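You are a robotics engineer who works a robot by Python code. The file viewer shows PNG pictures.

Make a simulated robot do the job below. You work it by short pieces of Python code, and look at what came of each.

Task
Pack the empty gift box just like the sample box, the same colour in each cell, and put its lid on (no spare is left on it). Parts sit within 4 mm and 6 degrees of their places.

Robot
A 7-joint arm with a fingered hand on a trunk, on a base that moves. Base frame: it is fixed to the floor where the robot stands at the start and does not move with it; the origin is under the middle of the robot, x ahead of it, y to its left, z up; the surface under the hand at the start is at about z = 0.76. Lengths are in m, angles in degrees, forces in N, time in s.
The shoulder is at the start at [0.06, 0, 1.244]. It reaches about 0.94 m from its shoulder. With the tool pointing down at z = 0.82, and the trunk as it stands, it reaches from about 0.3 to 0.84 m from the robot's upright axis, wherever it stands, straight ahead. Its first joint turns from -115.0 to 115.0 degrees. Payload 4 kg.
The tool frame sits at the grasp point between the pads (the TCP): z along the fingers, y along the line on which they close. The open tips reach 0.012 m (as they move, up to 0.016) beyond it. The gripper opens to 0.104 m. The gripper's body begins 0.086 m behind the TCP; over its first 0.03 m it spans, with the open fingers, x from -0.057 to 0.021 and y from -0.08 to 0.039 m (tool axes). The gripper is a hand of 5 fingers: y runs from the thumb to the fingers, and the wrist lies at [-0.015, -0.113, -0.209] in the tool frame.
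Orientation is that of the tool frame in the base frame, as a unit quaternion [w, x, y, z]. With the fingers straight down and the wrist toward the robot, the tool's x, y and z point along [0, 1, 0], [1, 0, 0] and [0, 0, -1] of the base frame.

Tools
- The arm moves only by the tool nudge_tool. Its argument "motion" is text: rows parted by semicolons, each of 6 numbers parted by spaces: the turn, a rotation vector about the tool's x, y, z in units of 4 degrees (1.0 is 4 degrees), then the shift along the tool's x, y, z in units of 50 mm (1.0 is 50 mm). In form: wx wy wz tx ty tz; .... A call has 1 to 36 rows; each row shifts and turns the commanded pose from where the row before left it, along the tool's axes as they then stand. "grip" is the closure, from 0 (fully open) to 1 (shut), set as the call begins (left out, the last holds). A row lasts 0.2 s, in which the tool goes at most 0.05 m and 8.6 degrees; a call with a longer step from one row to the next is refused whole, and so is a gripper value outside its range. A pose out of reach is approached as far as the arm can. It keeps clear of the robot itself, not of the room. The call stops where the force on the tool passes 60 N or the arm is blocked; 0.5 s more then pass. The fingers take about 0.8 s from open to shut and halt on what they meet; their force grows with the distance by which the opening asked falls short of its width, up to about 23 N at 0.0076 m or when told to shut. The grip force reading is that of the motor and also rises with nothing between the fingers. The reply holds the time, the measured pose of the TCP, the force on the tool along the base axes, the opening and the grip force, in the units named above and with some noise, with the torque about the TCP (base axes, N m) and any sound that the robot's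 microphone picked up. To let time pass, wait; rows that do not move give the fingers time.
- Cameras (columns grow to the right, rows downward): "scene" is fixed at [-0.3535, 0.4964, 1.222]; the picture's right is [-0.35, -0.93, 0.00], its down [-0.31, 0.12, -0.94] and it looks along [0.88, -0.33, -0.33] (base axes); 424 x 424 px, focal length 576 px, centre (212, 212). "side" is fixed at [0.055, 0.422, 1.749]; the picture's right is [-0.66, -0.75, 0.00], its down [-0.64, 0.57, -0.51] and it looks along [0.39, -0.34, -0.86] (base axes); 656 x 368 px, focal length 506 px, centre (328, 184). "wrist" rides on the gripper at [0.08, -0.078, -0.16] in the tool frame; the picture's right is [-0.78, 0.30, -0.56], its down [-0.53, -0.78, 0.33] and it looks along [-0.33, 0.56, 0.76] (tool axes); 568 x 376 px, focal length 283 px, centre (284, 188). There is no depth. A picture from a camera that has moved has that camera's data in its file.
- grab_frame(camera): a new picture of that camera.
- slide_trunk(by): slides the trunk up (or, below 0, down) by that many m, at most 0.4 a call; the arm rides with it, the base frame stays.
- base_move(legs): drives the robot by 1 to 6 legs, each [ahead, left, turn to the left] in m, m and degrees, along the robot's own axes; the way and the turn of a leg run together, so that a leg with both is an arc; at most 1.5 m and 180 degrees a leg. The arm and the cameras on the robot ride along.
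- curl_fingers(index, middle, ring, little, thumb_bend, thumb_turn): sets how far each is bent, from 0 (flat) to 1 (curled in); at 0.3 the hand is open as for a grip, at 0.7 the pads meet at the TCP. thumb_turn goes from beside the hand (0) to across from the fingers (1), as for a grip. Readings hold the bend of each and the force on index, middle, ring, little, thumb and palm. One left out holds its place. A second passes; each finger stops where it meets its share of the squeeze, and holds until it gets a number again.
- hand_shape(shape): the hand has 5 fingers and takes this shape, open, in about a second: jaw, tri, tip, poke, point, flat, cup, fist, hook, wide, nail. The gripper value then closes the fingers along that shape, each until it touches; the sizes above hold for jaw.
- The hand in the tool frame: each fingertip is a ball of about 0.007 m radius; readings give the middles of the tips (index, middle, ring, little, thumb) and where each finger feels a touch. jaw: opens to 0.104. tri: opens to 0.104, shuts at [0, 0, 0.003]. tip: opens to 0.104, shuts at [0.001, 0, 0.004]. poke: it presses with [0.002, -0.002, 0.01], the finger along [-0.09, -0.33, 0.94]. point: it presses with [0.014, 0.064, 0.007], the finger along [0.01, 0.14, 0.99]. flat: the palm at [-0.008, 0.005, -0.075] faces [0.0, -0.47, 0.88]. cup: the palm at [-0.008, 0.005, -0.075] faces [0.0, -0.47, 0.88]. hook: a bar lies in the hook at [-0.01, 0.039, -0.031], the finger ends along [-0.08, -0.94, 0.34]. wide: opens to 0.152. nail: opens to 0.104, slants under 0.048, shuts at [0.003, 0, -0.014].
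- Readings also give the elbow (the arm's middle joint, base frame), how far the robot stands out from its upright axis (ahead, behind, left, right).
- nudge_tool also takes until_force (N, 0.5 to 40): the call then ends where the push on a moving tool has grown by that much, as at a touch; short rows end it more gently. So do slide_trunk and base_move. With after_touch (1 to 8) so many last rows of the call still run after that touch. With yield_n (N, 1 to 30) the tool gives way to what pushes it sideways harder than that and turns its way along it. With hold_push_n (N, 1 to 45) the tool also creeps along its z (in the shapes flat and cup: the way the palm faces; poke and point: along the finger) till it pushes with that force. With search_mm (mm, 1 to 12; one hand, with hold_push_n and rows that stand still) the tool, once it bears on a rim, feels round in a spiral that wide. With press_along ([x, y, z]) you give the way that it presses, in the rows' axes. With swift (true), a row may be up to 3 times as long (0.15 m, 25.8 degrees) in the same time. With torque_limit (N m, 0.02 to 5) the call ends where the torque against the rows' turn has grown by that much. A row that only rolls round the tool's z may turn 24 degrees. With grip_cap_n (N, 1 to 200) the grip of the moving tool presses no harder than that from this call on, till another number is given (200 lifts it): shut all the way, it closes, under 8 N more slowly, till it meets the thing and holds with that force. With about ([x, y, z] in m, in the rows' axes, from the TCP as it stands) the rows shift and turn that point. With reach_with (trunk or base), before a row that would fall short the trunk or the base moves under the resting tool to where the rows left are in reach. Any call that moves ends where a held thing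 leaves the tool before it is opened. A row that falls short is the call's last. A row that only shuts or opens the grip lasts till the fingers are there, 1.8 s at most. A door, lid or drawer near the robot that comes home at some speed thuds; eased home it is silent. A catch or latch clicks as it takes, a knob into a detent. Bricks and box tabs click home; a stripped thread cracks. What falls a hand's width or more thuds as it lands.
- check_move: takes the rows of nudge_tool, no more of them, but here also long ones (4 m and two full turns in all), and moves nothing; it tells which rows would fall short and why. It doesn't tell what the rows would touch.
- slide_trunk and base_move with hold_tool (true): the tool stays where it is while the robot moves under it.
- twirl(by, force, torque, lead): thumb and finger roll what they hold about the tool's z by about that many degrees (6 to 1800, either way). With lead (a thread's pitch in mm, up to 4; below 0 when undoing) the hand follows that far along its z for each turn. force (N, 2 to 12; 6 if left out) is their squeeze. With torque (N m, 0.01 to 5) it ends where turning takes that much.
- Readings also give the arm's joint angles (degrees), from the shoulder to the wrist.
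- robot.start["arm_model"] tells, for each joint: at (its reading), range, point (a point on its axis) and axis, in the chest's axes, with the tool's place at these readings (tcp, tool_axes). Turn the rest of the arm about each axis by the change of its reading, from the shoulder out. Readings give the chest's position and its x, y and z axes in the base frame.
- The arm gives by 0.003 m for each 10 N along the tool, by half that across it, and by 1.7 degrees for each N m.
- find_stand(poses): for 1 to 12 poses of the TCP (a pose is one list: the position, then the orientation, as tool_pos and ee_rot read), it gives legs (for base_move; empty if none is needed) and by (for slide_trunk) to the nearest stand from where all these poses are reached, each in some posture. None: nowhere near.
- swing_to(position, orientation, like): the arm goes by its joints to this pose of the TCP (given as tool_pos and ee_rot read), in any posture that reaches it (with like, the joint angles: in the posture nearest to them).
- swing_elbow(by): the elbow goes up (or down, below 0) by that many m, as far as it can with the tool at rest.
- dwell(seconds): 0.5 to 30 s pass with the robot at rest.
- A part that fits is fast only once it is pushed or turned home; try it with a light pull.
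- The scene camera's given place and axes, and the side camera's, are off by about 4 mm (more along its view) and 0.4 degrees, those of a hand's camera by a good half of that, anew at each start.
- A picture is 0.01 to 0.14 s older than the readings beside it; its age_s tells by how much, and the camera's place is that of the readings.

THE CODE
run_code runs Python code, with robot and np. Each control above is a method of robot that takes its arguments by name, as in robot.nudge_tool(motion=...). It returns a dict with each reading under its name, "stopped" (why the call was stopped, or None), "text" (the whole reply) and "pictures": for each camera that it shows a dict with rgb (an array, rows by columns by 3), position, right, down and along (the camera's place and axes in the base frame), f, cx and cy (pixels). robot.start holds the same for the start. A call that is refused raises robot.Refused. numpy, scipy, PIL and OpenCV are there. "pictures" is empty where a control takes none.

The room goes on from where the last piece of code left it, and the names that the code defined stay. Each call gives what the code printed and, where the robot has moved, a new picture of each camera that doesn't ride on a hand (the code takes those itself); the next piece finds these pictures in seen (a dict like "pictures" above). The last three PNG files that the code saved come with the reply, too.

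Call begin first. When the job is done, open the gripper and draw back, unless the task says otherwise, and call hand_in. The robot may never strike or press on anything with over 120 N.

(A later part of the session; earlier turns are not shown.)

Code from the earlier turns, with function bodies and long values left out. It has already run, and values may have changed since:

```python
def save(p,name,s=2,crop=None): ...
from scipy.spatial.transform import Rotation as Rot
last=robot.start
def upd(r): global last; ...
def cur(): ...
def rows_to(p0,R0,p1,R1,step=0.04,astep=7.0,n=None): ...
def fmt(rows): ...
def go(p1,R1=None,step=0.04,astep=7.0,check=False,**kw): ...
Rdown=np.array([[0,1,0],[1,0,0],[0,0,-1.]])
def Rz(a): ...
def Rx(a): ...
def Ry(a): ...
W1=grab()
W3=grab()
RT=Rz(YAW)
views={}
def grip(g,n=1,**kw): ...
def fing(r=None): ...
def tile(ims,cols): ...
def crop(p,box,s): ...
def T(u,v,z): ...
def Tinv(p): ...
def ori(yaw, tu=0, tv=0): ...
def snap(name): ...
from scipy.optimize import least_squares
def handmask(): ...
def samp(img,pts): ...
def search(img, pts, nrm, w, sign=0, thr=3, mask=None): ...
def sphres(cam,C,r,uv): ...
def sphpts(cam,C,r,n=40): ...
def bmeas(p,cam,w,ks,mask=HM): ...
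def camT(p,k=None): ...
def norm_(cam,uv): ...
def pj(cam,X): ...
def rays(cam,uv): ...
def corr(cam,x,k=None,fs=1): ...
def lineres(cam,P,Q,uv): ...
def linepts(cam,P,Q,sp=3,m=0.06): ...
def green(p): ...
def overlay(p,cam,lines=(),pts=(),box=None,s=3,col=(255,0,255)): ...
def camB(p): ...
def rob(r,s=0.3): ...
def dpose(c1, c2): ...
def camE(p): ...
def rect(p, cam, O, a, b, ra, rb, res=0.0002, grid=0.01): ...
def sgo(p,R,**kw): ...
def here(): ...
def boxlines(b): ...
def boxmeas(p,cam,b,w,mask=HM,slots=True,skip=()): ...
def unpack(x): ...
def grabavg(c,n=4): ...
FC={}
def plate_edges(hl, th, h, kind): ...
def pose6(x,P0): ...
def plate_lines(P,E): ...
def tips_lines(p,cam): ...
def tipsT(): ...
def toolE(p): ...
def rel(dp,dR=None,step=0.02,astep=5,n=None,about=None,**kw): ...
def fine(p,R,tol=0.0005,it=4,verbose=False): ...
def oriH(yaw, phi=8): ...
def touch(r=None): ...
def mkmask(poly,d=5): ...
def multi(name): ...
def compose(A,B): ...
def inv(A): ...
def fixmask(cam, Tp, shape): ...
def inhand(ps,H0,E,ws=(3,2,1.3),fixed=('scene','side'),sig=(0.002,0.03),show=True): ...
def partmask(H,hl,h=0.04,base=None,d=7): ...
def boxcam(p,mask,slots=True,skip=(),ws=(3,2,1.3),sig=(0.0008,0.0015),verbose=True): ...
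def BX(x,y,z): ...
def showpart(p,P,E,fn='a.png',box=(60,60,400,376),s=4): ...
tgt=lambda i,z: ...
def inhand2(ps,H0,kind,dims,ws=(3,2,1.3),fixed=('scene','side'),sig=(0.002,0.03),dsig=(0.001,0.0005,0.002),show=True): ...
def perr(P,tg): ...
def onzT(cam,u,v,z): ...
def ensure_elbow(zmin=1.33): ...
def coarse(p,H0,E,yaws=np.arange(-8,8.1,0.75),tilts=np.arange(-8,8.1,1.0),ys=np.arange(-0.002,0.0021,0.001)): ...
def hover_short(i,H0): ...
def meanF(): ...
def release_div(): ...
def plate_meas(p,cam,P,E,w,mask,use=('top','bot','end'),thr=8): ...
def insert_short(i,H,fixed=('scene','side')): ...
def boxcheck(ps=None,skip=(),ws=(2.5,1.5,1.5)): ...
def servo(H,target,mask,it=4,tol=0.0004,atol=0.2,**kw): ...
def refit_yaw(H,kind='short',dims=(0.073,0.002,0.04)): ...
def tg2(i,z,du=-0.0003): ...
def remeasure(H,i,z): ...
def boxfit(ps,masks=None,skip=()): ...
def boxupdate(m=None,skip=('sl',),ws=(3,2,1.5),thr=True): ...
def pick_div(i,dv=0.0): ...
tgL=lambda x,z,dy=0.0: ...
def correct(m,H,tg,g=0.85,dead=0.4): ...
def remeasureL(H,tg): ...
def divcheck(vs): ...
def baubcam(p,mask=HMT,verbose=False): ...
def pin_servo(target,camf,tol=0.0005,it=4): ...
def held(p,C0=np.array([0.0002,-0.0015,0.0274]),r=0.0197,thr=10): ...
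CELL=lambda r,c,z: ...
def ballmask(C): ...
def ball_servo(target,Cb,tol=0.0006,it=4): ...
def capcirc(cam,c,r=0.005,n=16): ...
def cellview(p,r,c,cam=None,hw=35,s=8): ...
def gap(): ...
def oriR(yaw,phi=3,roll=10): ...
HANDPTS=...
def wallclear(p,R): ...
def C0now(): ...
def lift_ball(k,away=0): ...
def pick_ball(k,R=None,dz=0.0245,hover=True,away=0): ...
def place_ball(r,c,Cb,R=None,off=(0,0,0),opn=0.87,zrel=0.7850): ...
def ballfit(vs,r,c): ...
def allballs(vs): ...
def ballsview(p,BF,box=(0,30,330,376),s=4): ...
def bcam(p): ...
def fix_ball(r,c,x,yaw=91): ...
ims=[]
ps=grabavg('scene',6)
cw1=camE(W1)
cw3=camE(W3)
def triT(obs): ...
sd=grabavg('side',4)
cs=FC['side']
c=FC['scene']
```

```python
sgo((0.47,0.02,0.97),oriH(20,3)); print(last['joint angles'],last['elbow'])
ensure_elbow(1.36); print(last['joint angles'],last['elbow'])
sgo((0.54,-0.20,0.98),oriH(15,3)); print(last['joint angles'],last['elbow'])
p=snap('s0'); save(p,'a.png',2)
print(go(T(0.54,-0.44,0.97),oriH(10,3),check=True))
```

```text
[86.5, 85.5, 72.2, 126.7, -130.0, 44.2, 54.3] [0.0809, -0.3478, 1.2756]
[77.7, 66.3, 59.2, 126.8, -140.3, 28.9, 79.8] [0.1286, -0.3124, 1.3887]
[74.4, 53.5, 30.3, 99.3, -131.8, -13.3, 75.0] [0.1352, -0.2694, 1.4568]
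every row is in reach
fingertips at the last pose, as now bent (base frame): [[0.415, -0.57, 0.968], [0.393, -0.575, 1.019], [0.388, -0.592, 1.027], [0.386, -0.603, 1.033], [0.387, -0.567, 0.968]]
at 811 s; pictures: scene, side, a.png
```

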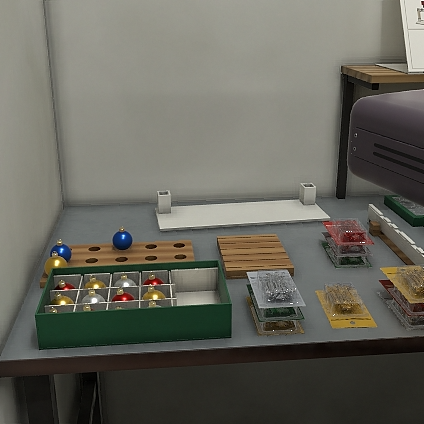

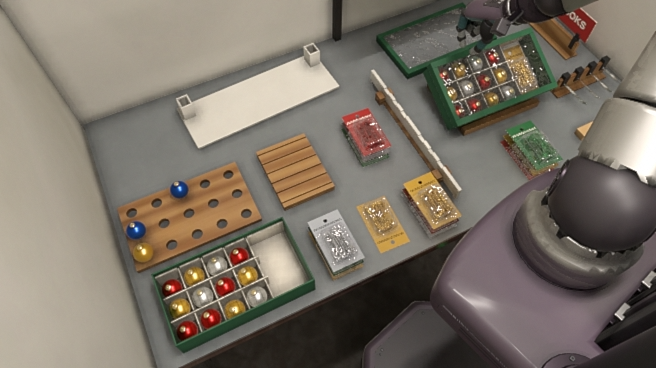

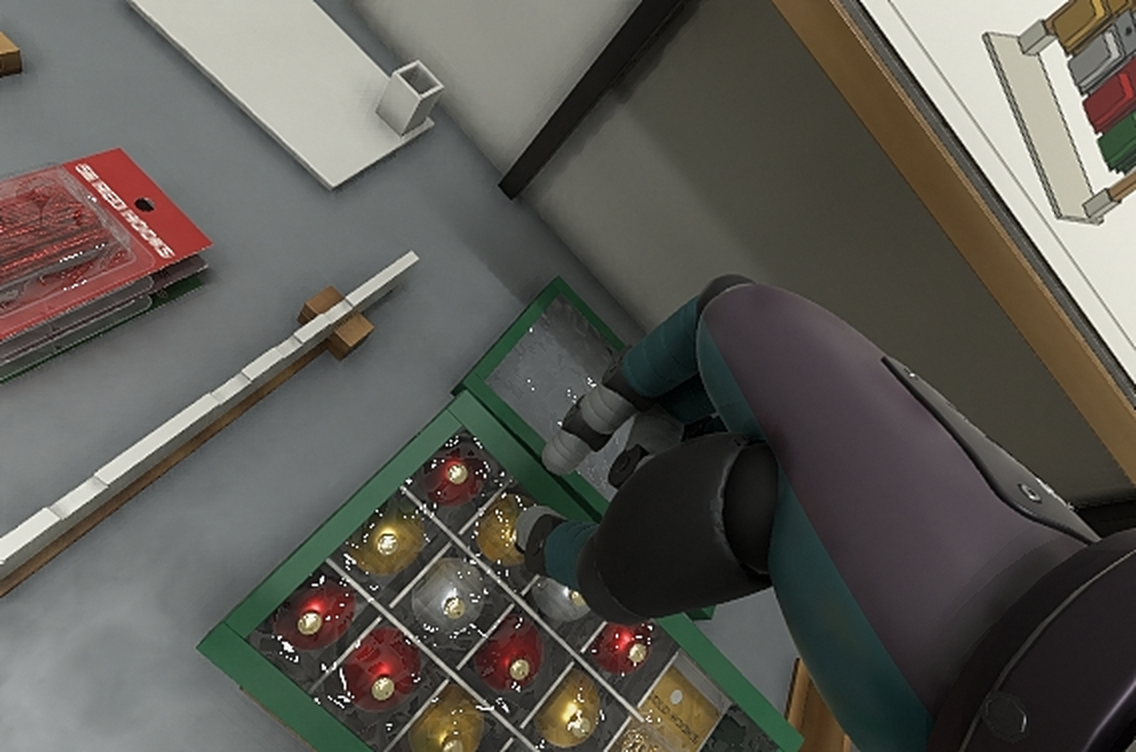

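```python
for k,(pp,yaw) in enumerate([((0.56,-0.38,0.97),15),((0.56,-0.46,0.95),15),((0.60,-0.45,0.955),25)]):
    sgo(pp,oriH(yaw,3)); p=snap('s%d'%(k+1)); save(p,'%s.png'%'abc'[k],2); print(last['joint angles'],last['elbow'])
```

```text
[71.6, 65.1, 12.9, 65.7, -139.2, -40.2, 83.1] [0.1596, -0.3024, 1.3942]
[71.7, 77.5, 6.8, 41.4, -140.3, -53.4, 87.2] [0.165, -0.3262, 1.3228]
[66.9, 88.8, 4.2, 16.9, -142.6, -68.2, 91.5] [0.1968, -0.3234, 1.2549]
at 817 s; pictures: scene, side, a.png, b.png, c.png
```

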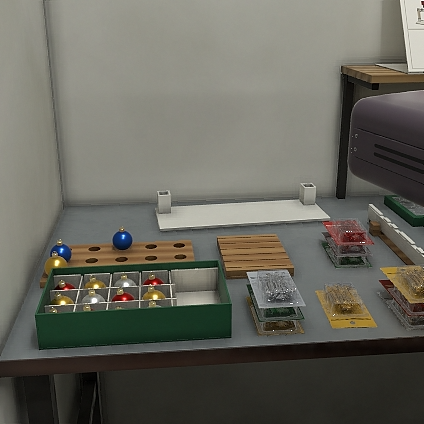

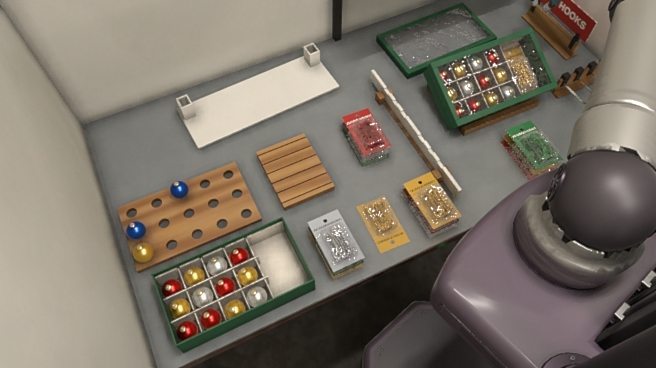

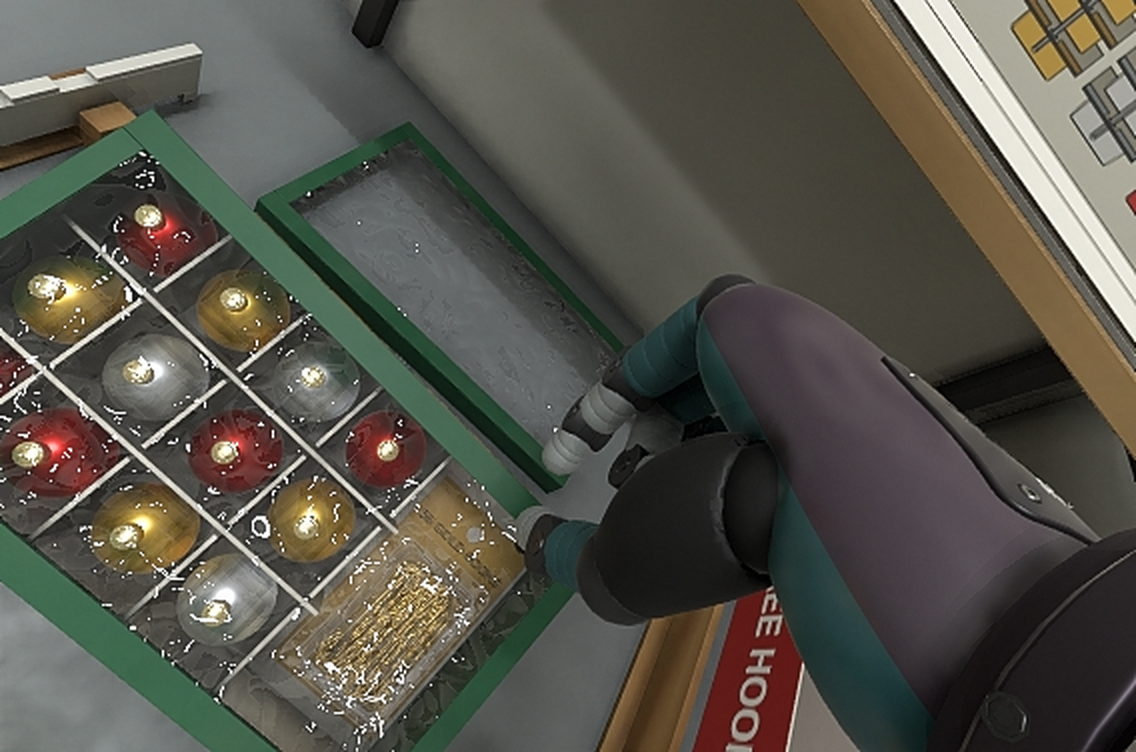

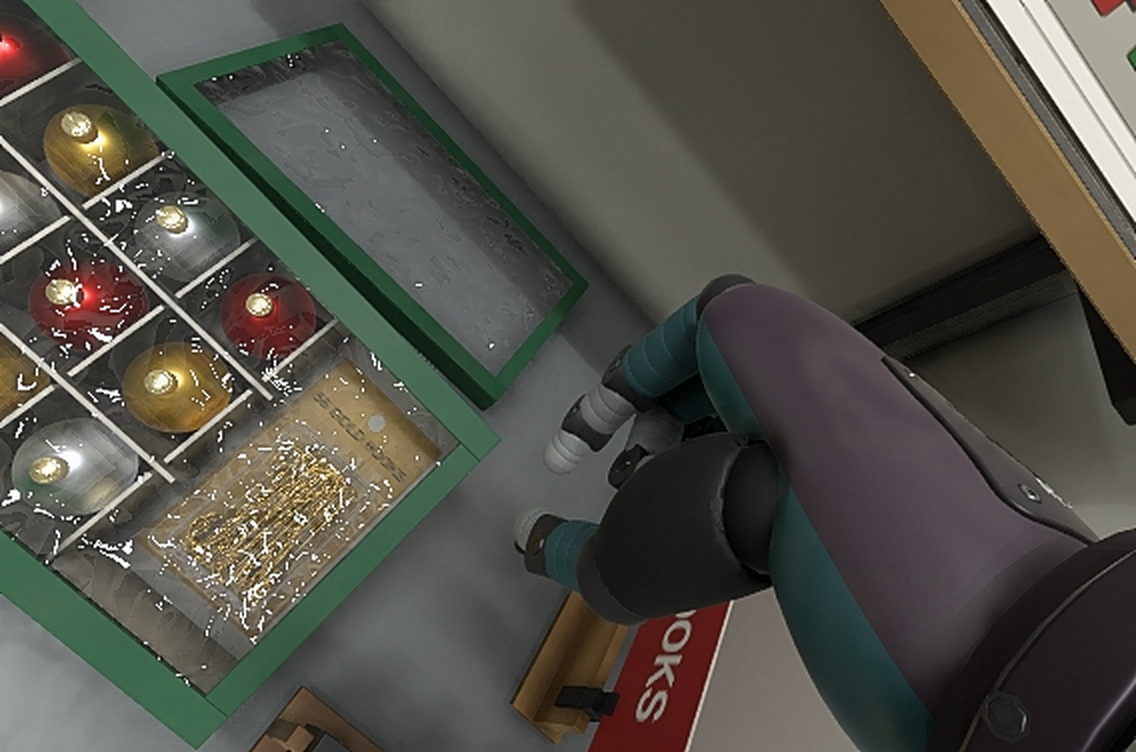

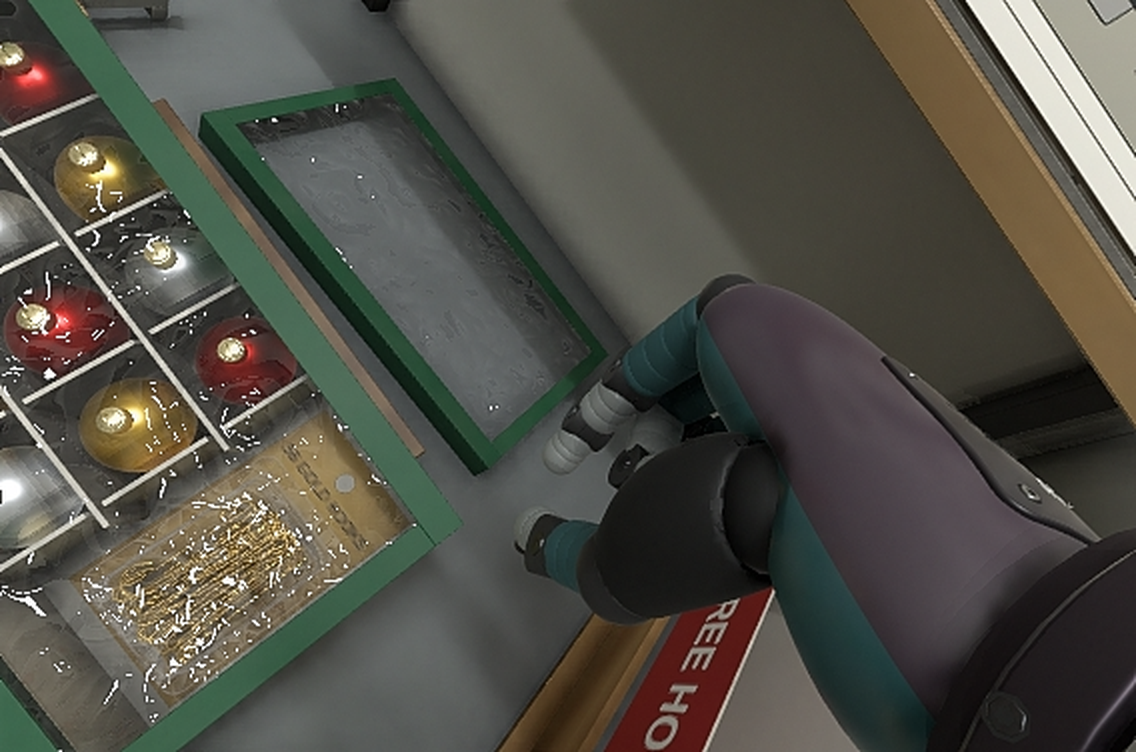

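```python
for k in range(4): views['s%d'%k]['cam']=camE(views['s%d'%k])
S=[views['s%d'%k] for k in range(4)]
h=lambda a,b:(a/2,b/2)
obsS={ (-1,1):[(S[0]['cam'],h(196,647)),(cw1,(74,157)),(cw3,(10,152))],
 (1,1):[(S[0]['cam'],h(464,390)),(S[1]['cam'],h(153,109)),(cw1,(178.5,79)),(cw3,(155,52))],
 (1,-1):[(S[2]['cam'],h(501,440)),(S[3]['cam'],h(464,523)),(cw1,h(630,463))],
 (-1,-1):[(S[2]['cam'],h(198,750)),(cw1,h(475,628))]}
def Sm(x,q): return x[:3]+Rot.from_rotvec(x[3:6]).apply(q)
def f(x):
    return np.concatenate([pj(c,Sm(x,[k[0]*x[6],k[1]*x[7],0]))-uv for k,v in obsS.items() for c,uv in v])
s=least_squares(f,[0.52,-0.31,0.875,0,-0.43,0,0.08,0.143]); xs=s.x; print(xs,np.degrees(xs[3:6]),s.fun.round(1))
RS=Rot.from_rotvec(xs[3:6]).as_matrix()
ims=[rect(p,p['cam'],Sm(xs,[0,0,-0.056]),-RS[:,1],RS[:,0],(0.04,0.15),(-0.09,0.09),res=0.00025) for p in S[1:]]
tile(ims,3).save('a.png')
ims=[rect(p,p['cam'],Sm(xs,[0,0,-0.017]),-RS[:,1],RS[:,0],(0.04,0.15),(-0.09,0.09),res=0.00025) for p in S[1:]]
tile(ims,3).save('b.png')
print('hole',[ (lambda X:(RS.T@(X[0]-xs[:3]),X[1]))(triT([(S[1]['cam'],h(475,535)),(S[2]['cam'],h(377,423)),(S[3]['cam'],h(345,484)),(S[0]['cam'],h(676,696)),(cw1,h(543,445))]))])
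for nm,o in {'FL':[(S[0]['cam'],h(558,276)),(S[1]['cam'],h(408,122)),(S[2]['cam'],h(341,22)),(S[3]['cam'],h(396,78))],'NL':[(S[1]['cam'],h(258,198)),(S[2]['cam'],h(157,74)),(S[3]['cam'],h(202,113))],'NR':[(S[2]['cam'],h(496,401)),(S[3]['cam'],h(488,468))],'FR':[(S[2]['cam'],h(589,285)),(S[3]['cam'],h(608,355))]}.items(): print(nm,triT(o))
```

```text
[ 0.5276 -0.3036  0.8571 -0.0079 -0.4294 -0.0137  0.0793  0.143 ] [ -0.4506 -24.6044  -0.7846] [-0.2  0.7 -2.  -0.9  1.8 -0.3  0.4  0.  -0.4 -0.  -1.7 -0.1  1.3  0.4  0.1 -0.5  0.   0.6 -0.2 -0.7  0.1 -0.3 -0.3  0.9]
hole [(array([ 0.048 , -0.0995, -0.0576]), [array([ 0.4, -0.5]), array([-0., -0.]), array([ 0.4, -0.2]), array([0.2, 0.4]), array([-0.5,  0.2])])]
FL (array([ 0.8372, -0.1587,  0.782 ]), [array([-0. , -0.2]), array([ 1. , -0.3]), array([-0.1,  0.5]), array([-0.8, -0.1])])
NL (array([ 0.6794, -0.1629,  0.7807]), [array([ 0.4, -0.3]), array([-0.2,  0.7]), array([-0.1, -0.4])])
NR (array([ 0.6863, -0.449 ,  0.7847]), [array([-0.1, -0.1]), array([0. , 0.1])])
FR (array([ 0.8409, -0.4429,  0.7878]), [array([0., 0.]), array([-0., -0.])])
at 817 s; pictures: a.png, b.png
```

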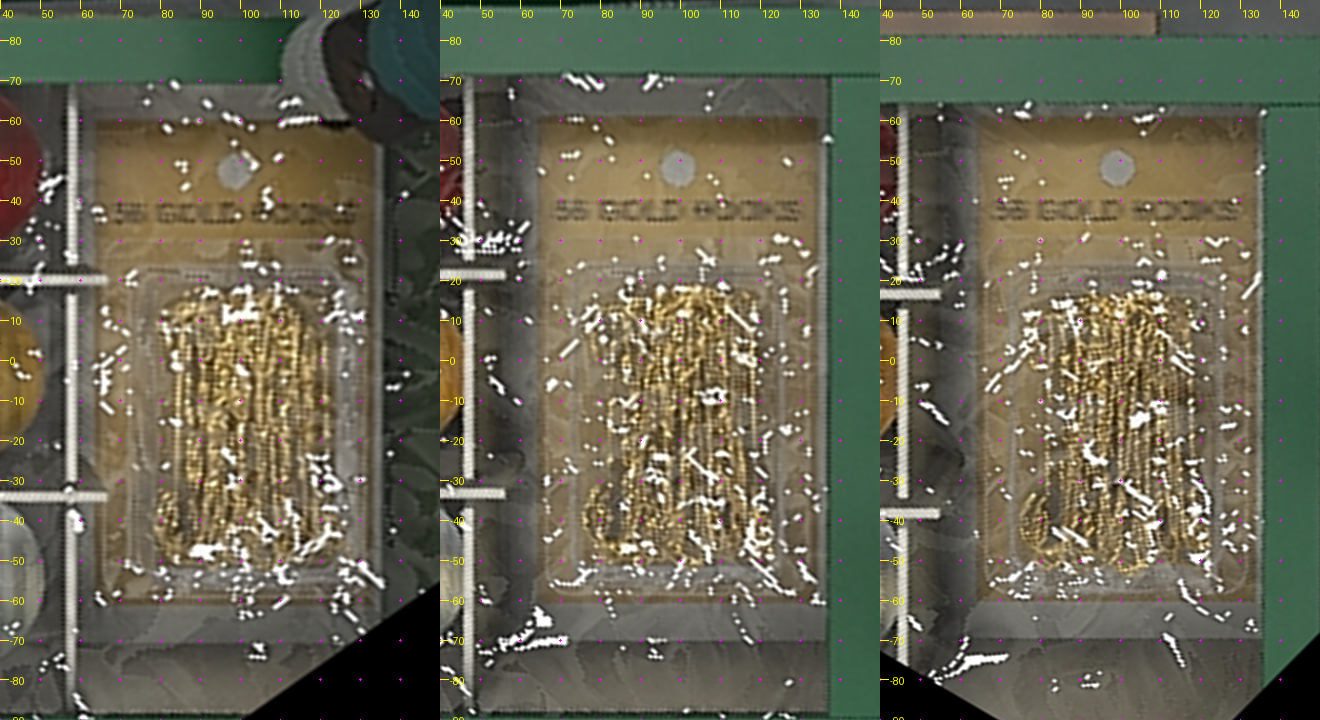

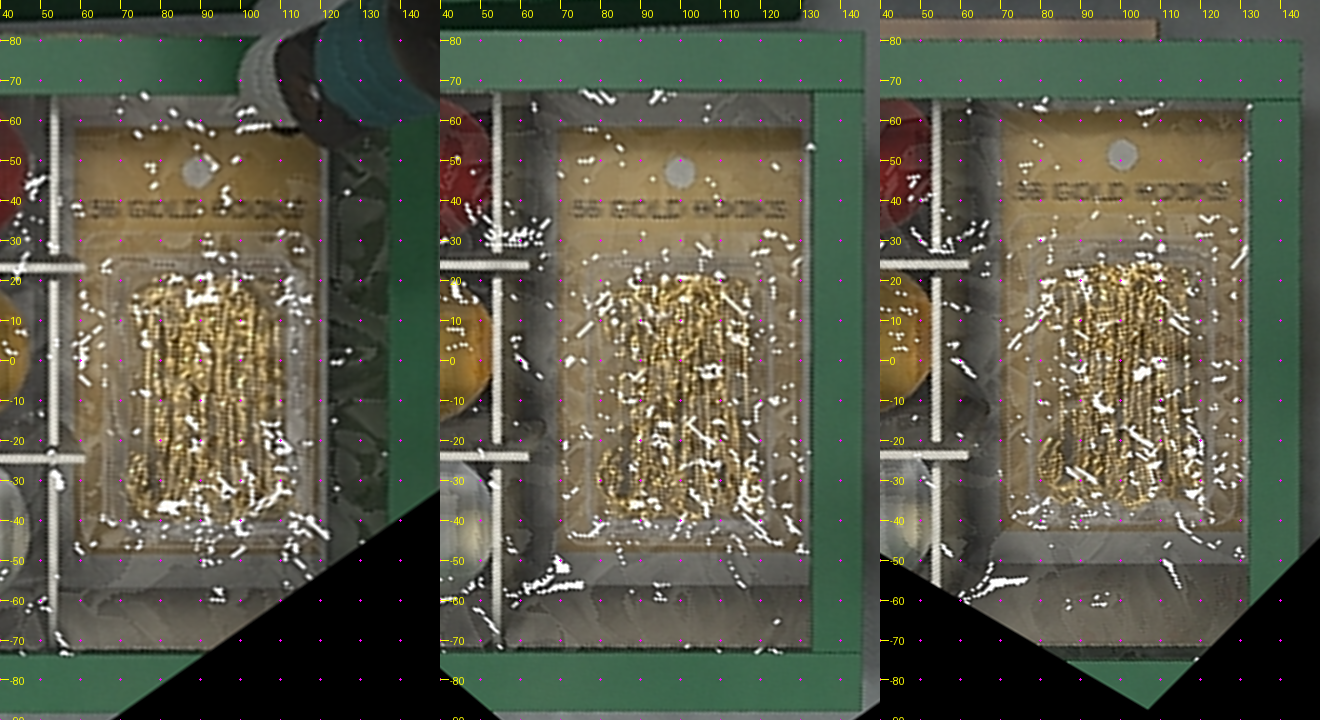

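```python
sgo((0.56,-0.38,0.99),oriH(15,3)); sgo((0.52,0.0,0.99),oriH(10,3)); sgo((0.50,0.20,0.95),oriH(0,0)); print(last['joint angles'],last['elbow'])
for yaw in (-45,-60,-75,-90,-100,90,105,120,135,150,179):
    print(yaw,go(T(0.50,0.22,0.80),oriH(yaw,0),check=True).split('\n')[0][:200])
sd=grabavg('side',4)
rect(sd,FC['side'],(0,0,0.76),(0,-1,0),(1,0,0),(-0.65,0.5),(0.2,0.95),res=0.0008,grid=0.05).save('a.png')
```

```text
[41.6, 80.6, 66.9, 114.3, -131.1, 68.1, 103.0] [0.3179, -0.227, 1.3043]
-45 every row is in reach
-60 every row is in reach
-75 every row is in reach
-90 every row is in reach
-100 every row is in reach
90 every row is in reach
105 every row is in reach
120 every row is in reach
135 every row is in reach
150 every row is in reach
179 every row is in reach
at 823 s; pictures: scene, side, a.png
```

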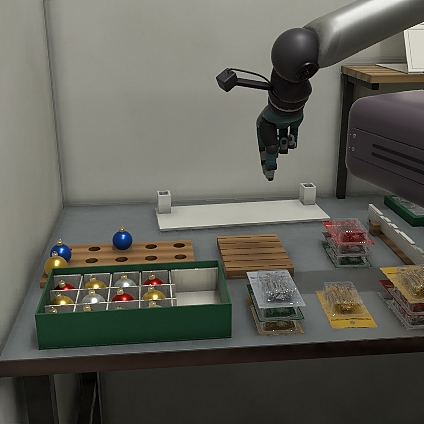

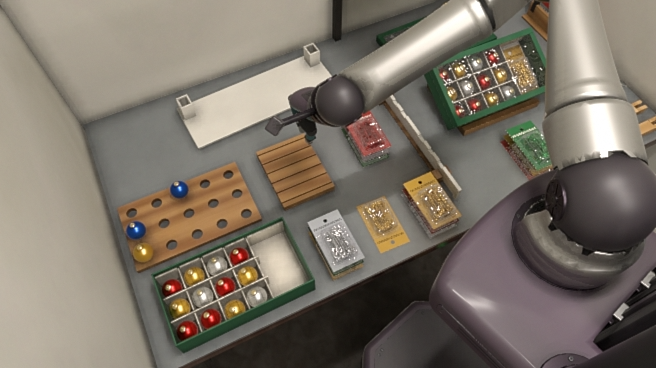

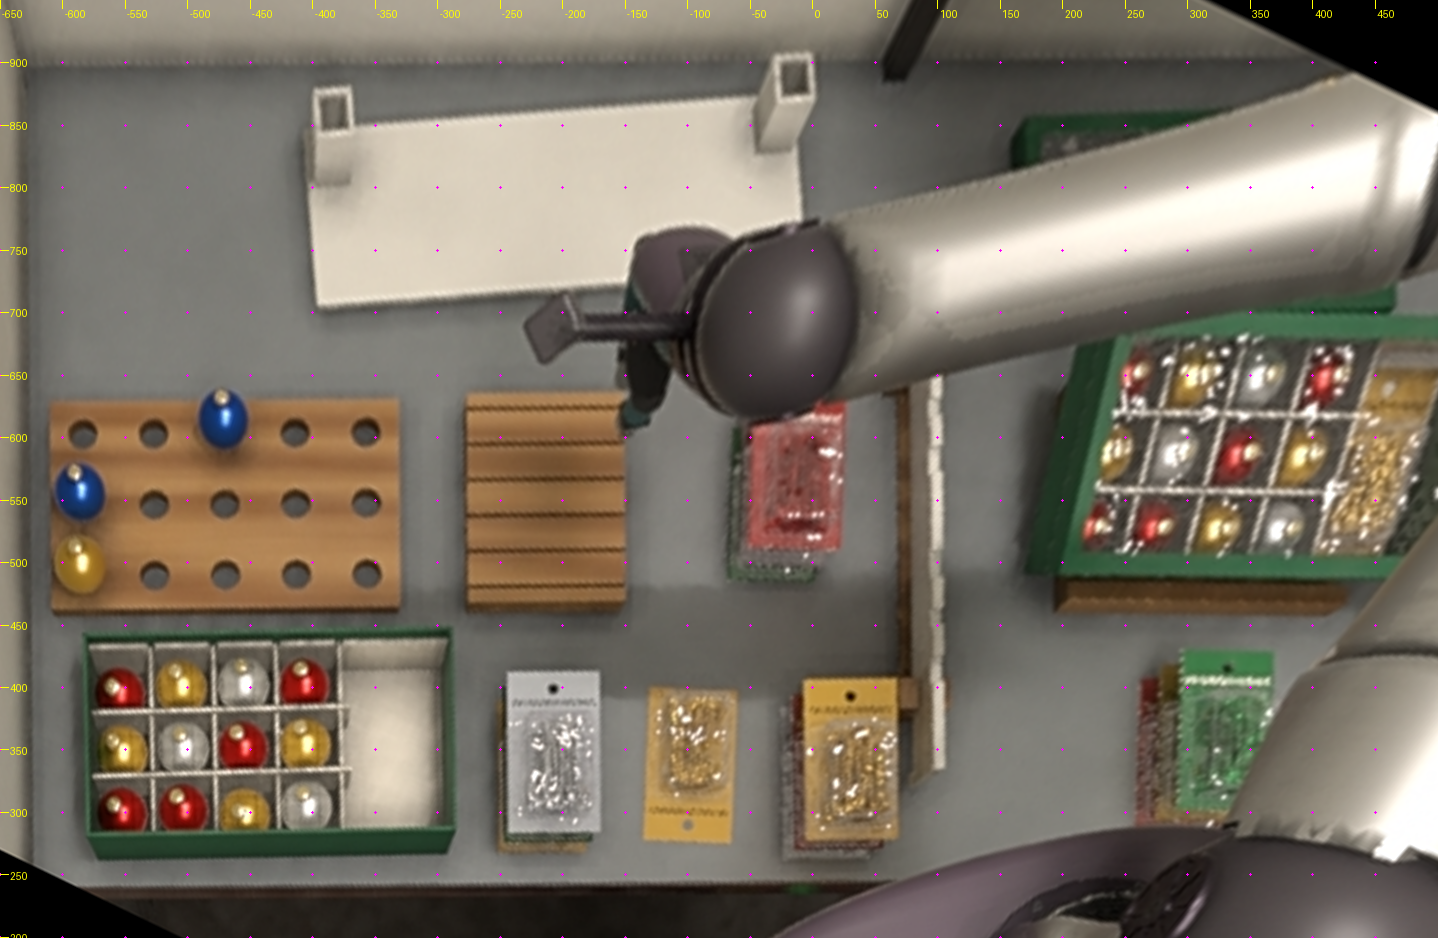

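```python
sgo((0.45,0.33,0.93),oriH(85,0)); print(last['joint angles'],last['elbow'])
def prof(box=(-0.12,0.12,-0.16,0.03),res=0.0005):
    ps=grabavg('scene',3); p0,R0=cur(); Rt=RT.T@R0
    # picture of the tool's y-z plane; right = -y, up = -z
    return rect(ps,FC['scene'],Tinv(p0),-Rt[:,1],-Rt[:,2],(box[0],box[1]),(-box[3],-box[2]),res=res,grid=0.02)
ims=[]
def rep(): print(last['shape'],last['bend'],np.array(last['fingertips']).round(4).tolist(),last['gripper_width'])
upd(robot.hand_shape(shape='tri')); grip(0.0,3,grip_cap_n=200); rep(); ims.append(prof())
grip(0.25,3); rep(); ims.append(prof()); save(snap('t'),'b.png',2)
upd(robot.hand_shape(shape='wide')); grip(0,3); rep(); ims.append(prof())
upd(robot.curl_fingers(index=0,middle=0,ring=0,little=0,thumb_bend=0,thumb_turn=1)); rep(); ims.append(prof()); save(snap('t'),'c.png',2)
upd(robot.curl_fingers(index=0.1,middle=0.1,ring=0.1,little=0.1,thumb_bend=0,thumb_turn=1)); rep(); ims.append(prof())
upd(robot.curl_fingers(index=0.1,middle=0.1,ring=0.1,little=0.1,thumb_bend=0.1,thumb_turn=1)); rep(); ims.append(prof())
tile(ims,3).save('a.png')
```

```text
[32.1, 78.6, 61.6, 99.0, -72.0, 24.3, -14.9] [0.349, -0.1811, 1.313]
tri [0.3, 0.3, 0.95, 0.96, 0.33, 0.97] [[0.0092, 0.0596, 0.0032], [-0.0081, 0.0599, 0.0033], [-0.0246, -0.0061, -0.056], [-0.0355, -0.0079, -0.0614], [-0.0003, -0.0593, 0.002]] 0.104
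tri [0.4, 0.4, 0.95, 0.96, 0.41, 0.99] [[0.0092, 0.0464, 0.0038], [-0.0086, 0.046, 0.0037], [-0.0257, -0.0075, -0.055], [-0.0355, -0.0079, -0.0614], [-0.0003, -0.0465, 0.0029]] 0.0768
wide [0.14, 0.16, 0.13, 0.0, 0.0, 1.0] [[0.0068, 0.0815, -0.0133], [-0.0104, 0.0834, -0.0133], [-0.0286, 0.0823, -0.0176], [-0.0456, 0.0783, -0.0383], [-0.0001, -0.0833, -0.0153]] 0.1518
fingers [0.0, 0.12, 0.03, 0.0, 0.04, 0.97] [[0.0108, 0.0961, -0.0246], [-0.0099, 0.0897, -0.0093], [-0.0323, 0.0932, -0.0206], [-0.0532, 0.0776, -0.0371], [0.002, -0.0777, -0.0085]] 0.1609
fingers [0.11, 0.1, 0.1, 0.1, 0.04, 0.97] [[0.0109, 0.0853, -0.0133], [-0.0098, 0.0924, -0.0075], [-0.0309, 0.0856, -0.0132], [-0.0502, 0.0707, -0.0298], [0.0028, -0.0796, -0.008]] 0.149
fingers [0.11, 0.1, 0.1, 0.1, 0.12, 0.97] [[0.0109, 0.0853, -0.0133], [-0.0098, 0.0924, -0.0075], [-0.0309, 0.0856, -0.0132], [-0.0502, 0.0707, -0.0298], [0.0012, -0.0764, -0.006]] 0.1461
at 836 s; pictures: scene, side, b.png, c.png, a.png
```

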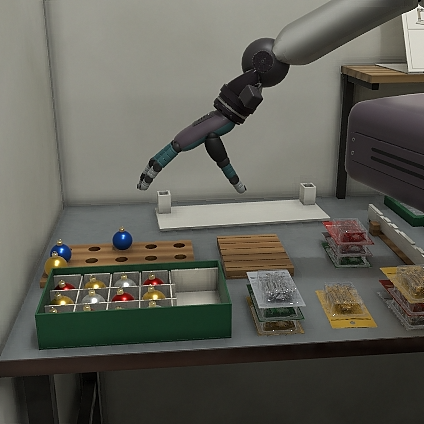

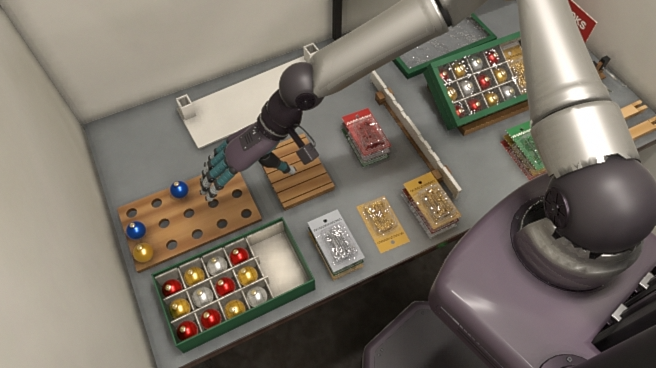

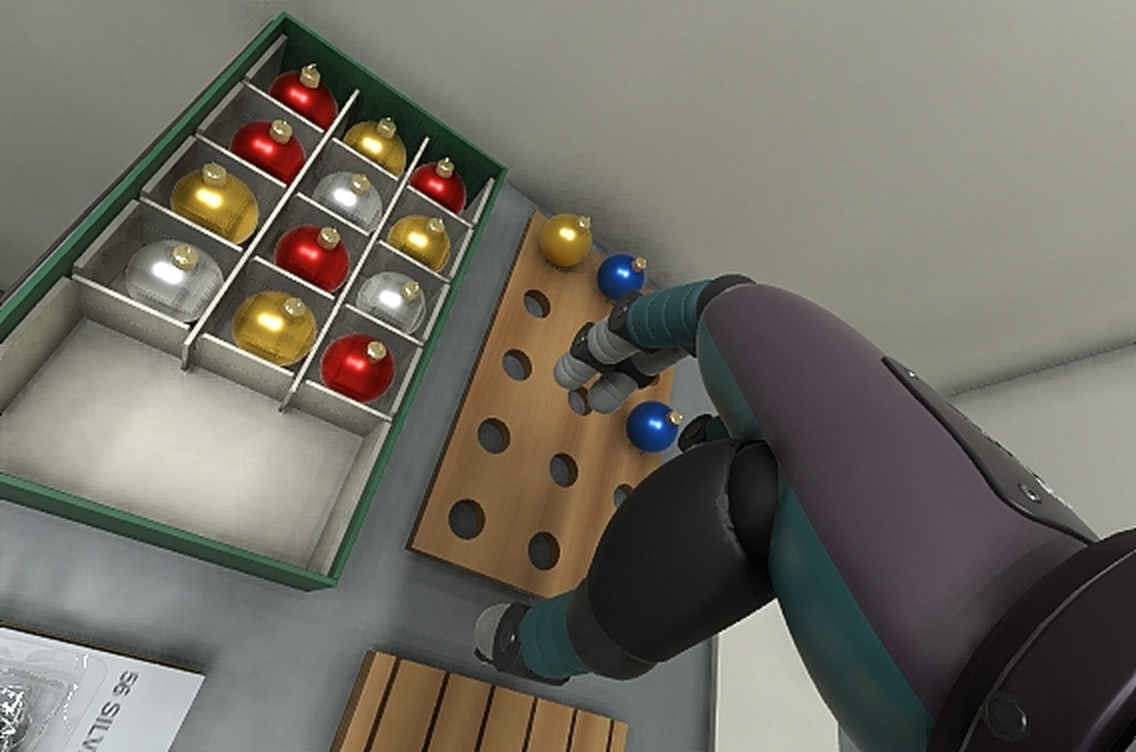

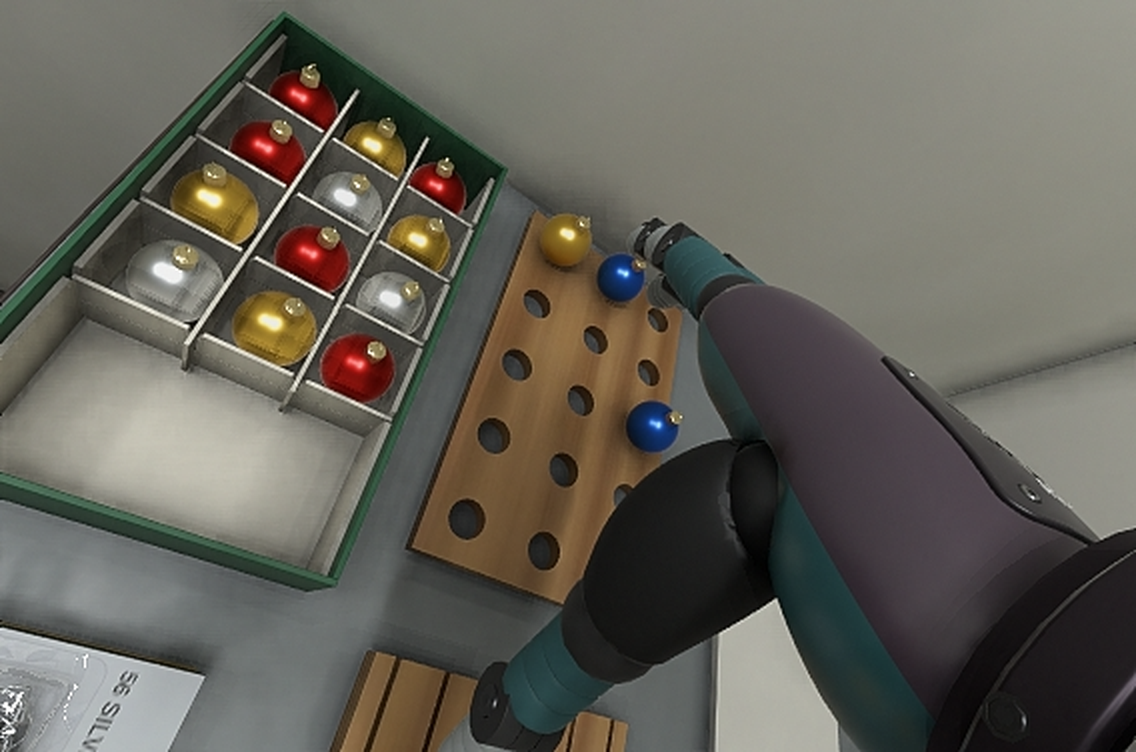

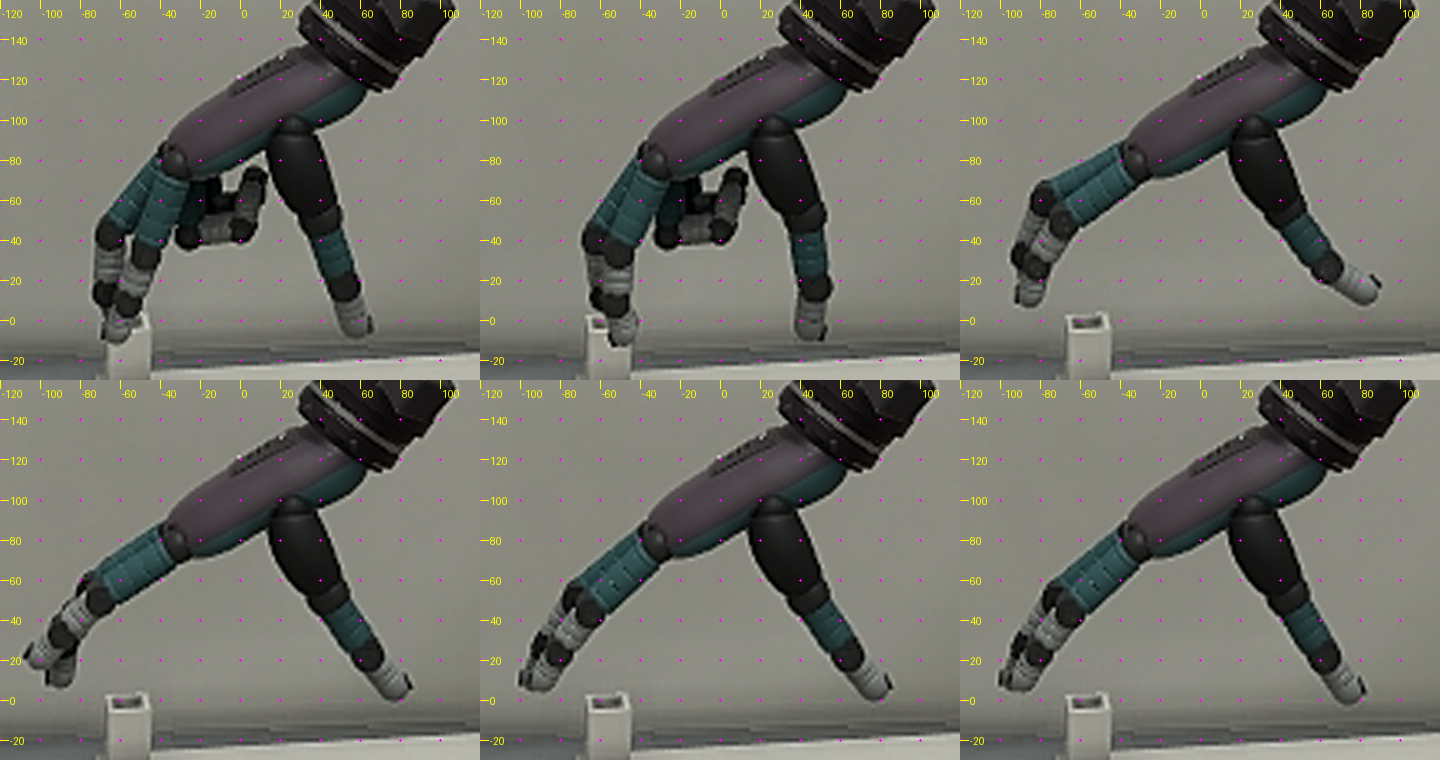

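```python
upd(robot.hand_shape(shape='tri')); grip(0.25,3)
c0=FC['scene'][0]; P=np.array([0.48,0.36,0.93]); d=P+[0,0,0.03]-c0; d/=np.linalg.norm(d)
yaw=np.degrees(np.arctan2(d[1],d[0])); ph=np.degrees(np.arcsin(d[2])); print(yaw,ph)
sgo(P,oriH(yaw,ph)); print(last['joint angles'],last['elbow'])
ps=grabavg('scene',6); p0,R0=cur(); Rt=RT.T@R0; print(Rt[:,1],d)
im1=rect(ps,FC['scene'],Tinv(p0),-Rt[:,0],-Rt[:,2],(-0.04,0.08),(-0.02,0.12),res=0.0002,grid=0.01)
sgo(P,RT@Rz(yaw)@Ry(-ph)@Rz(90)@Rdown)
ps=grabavg('scene',6); p0,R0=cur(); Rt=RT.T@R0; print(Rt[:,0],d)
im2=rect(ps,FC['scene'],Tinv(p0),-Rt[:,1],-Rt[:,2],(-0.08,0.07),(-0.02,0.12),res=0.0002,grid=0.01)
tile([im1,im2],2).save('a.png'); rep()
```

```text
-1.5892664436761703 -15.666904952164034
[0.8, 63.6, 40.2, 88.8, -80.9, 46.4, 97.5] [0.3739, -0.0049, 1.4032]
[ 0.962  -0.0245 -0.2721] [ 0.9625 -0.0267 -0.27  ]
[-0.9625  0.0227  0.2703] [ 0.9625 -0.0267 -0.27  ]
tri [0.4, 0.4, 0.95, 0.96, 0.4, 0.99] [[0.009, 0.0451, 0.004], [-0.0086, 0.046, 0.0036], [-0.0248, -0.007, -0.0556], [-0.0359, -0.0084, -0.0624], [0.0002, -0.0468, 0.003]] 0.0792
at 845 s; pictures: scene, side, a.png
```

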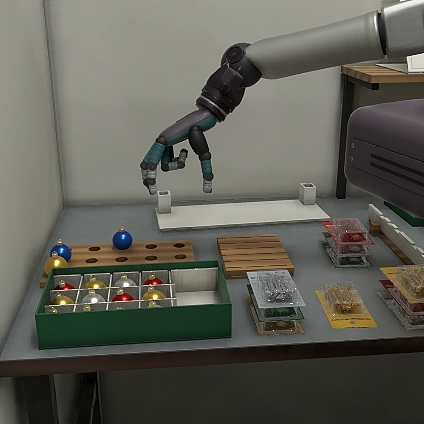

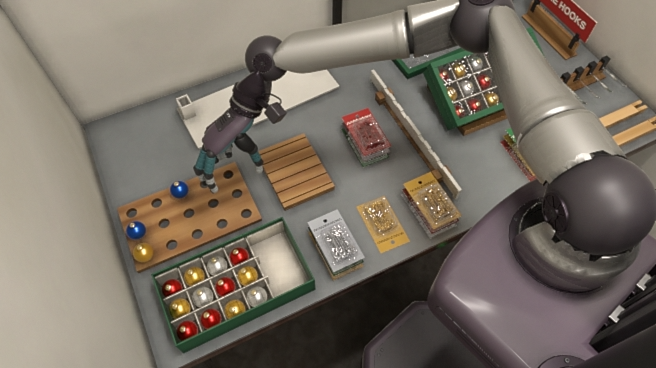

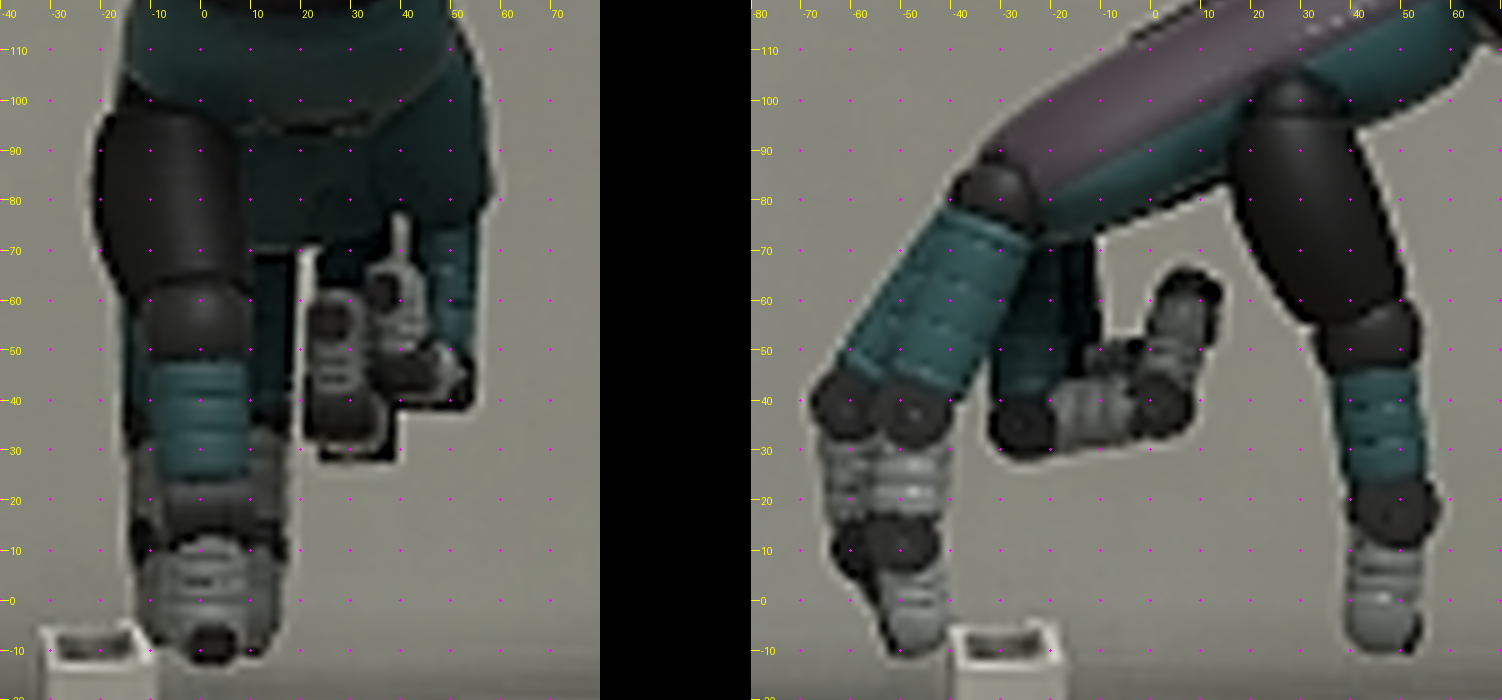

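```python
R=oriR(0,0,-10); print((RT.T@R).round(3))
# ring side (-x tool) must rise: tool x must point downward
roll=10 if (RT.T@oriR(0,0,10))[2,0]<0 else -10; print(roll)
sgo((0.45,0.25,0.93),oriR(100,0,0)); print(last['joint angles'],last['elbow'])
sgo((0.42,0.15,0.92),oriR(140,0,roll/2)); print(last['joint angles'],last['elbow'])
print(go(T(0.353,0.096,0.86),oriR(177.7,0,roll),check=True))
print(go(T(0.353,0.096,0.776),oriR(177.7,0,roll),check=True))
```

```text
[[ 0.     1.    -0.   ]
 [ 0.985  0.    -0.174]
 [-0.174  0.    -0.985]]
-10
[47.7, 89.1, 74.2, 99.6, -64.5, 44.8, -46.8] [0.2949, -0.2584, 1.2341]
[57.3, 93.4, 76.8, 98.0, -57.0, 71.6, -95.2] [0.249, -0.2917, 1.2077]
every row is in reach
fingertips at the last pose, as now bent (base frame): [[0.319, 0.004, 0.855], [0.324, 0.021, 0.858], [0.376, 0.01, 0.92], [0.38, 0.019, 0.928], [0.41, -0.016, 0.858]]
every row is in reach
fingertips at the last pose, as now bent (base frame): [[0.32, 0.003, 0.771], [0.324, 0.02, 0.774], [0.376, 0.01, 0.836], [0.38, 0.019, 0.844], [0.41, -0.017, 0.774]]
at 847 s; pictures: scene, side
```

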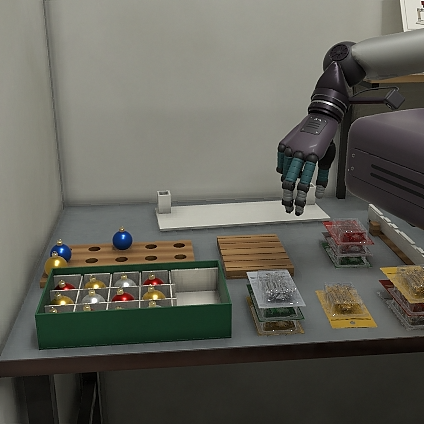

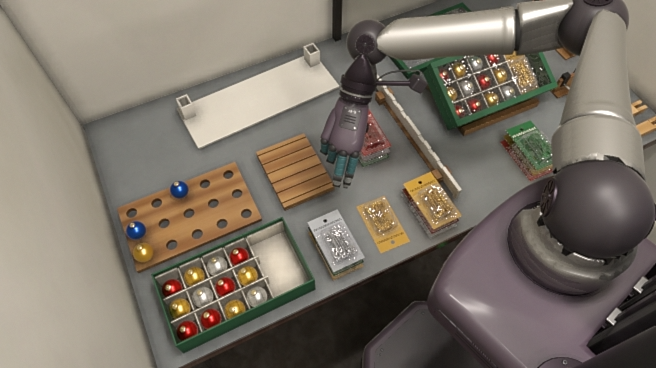

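```python
RP=oriR(177.7,0,-10)
grip(0.08,2); rep()
sgo((0.353,0.094,0.86),RP); print(last['joint angles'],last['elbow'])
sgo((0.353,0.094,0.815),RP,step=0.015); print(last['joint angles'],last['elbow'])
p=snap('pk4'); p['cam']=camE(p); save(p,'a.png',2)
rect(p,p['cam'],(0,0,0.761),(0,-1,0),(1,0,0),(-0.155,-0.04),(0.26,0.42),res=0.00022).save('b.png')
Tp=toolE(p); print(Tp[0],[ (Tp[0]+Tp[1]@np.array(t)).round(4) for t in last['fingertips']])
```

```text
tri [0.34, 0.33, 0.95, 0.96, 0.34, 0.98] [[0.0075, 0.0506, 0.0055], [-0.0087, 0.055, 0.0041], [-0.0248, -0.007, -0.0556], [-0.0359, -0.0084, -0.0624], [0.0001, -0.0567, 0.0023]] 0.0962
[59.5, 98.7, 68.1, 101.7, -66.3, 82.3, -128.2] [0.236, -0.296, 1.1845]
[57.4, 101.7, 63.8, 97.5, -69.0, 79.3, -130.8] [0.2442, -0.2919, 1.1673]
[0.3534 0.0943 0.816 ] [array([0.3037, 0.089 , 0.8096]), array([0.2987, 0.1055, 0.8132]), array([0.3607, 0.1093, 0.8749]), array([0.3625, 0.1191, 0.8835]), array([0.4101, 0.0926, 0.8139])]
at 852 s; pictures: scene, side, a.png, b.png
```

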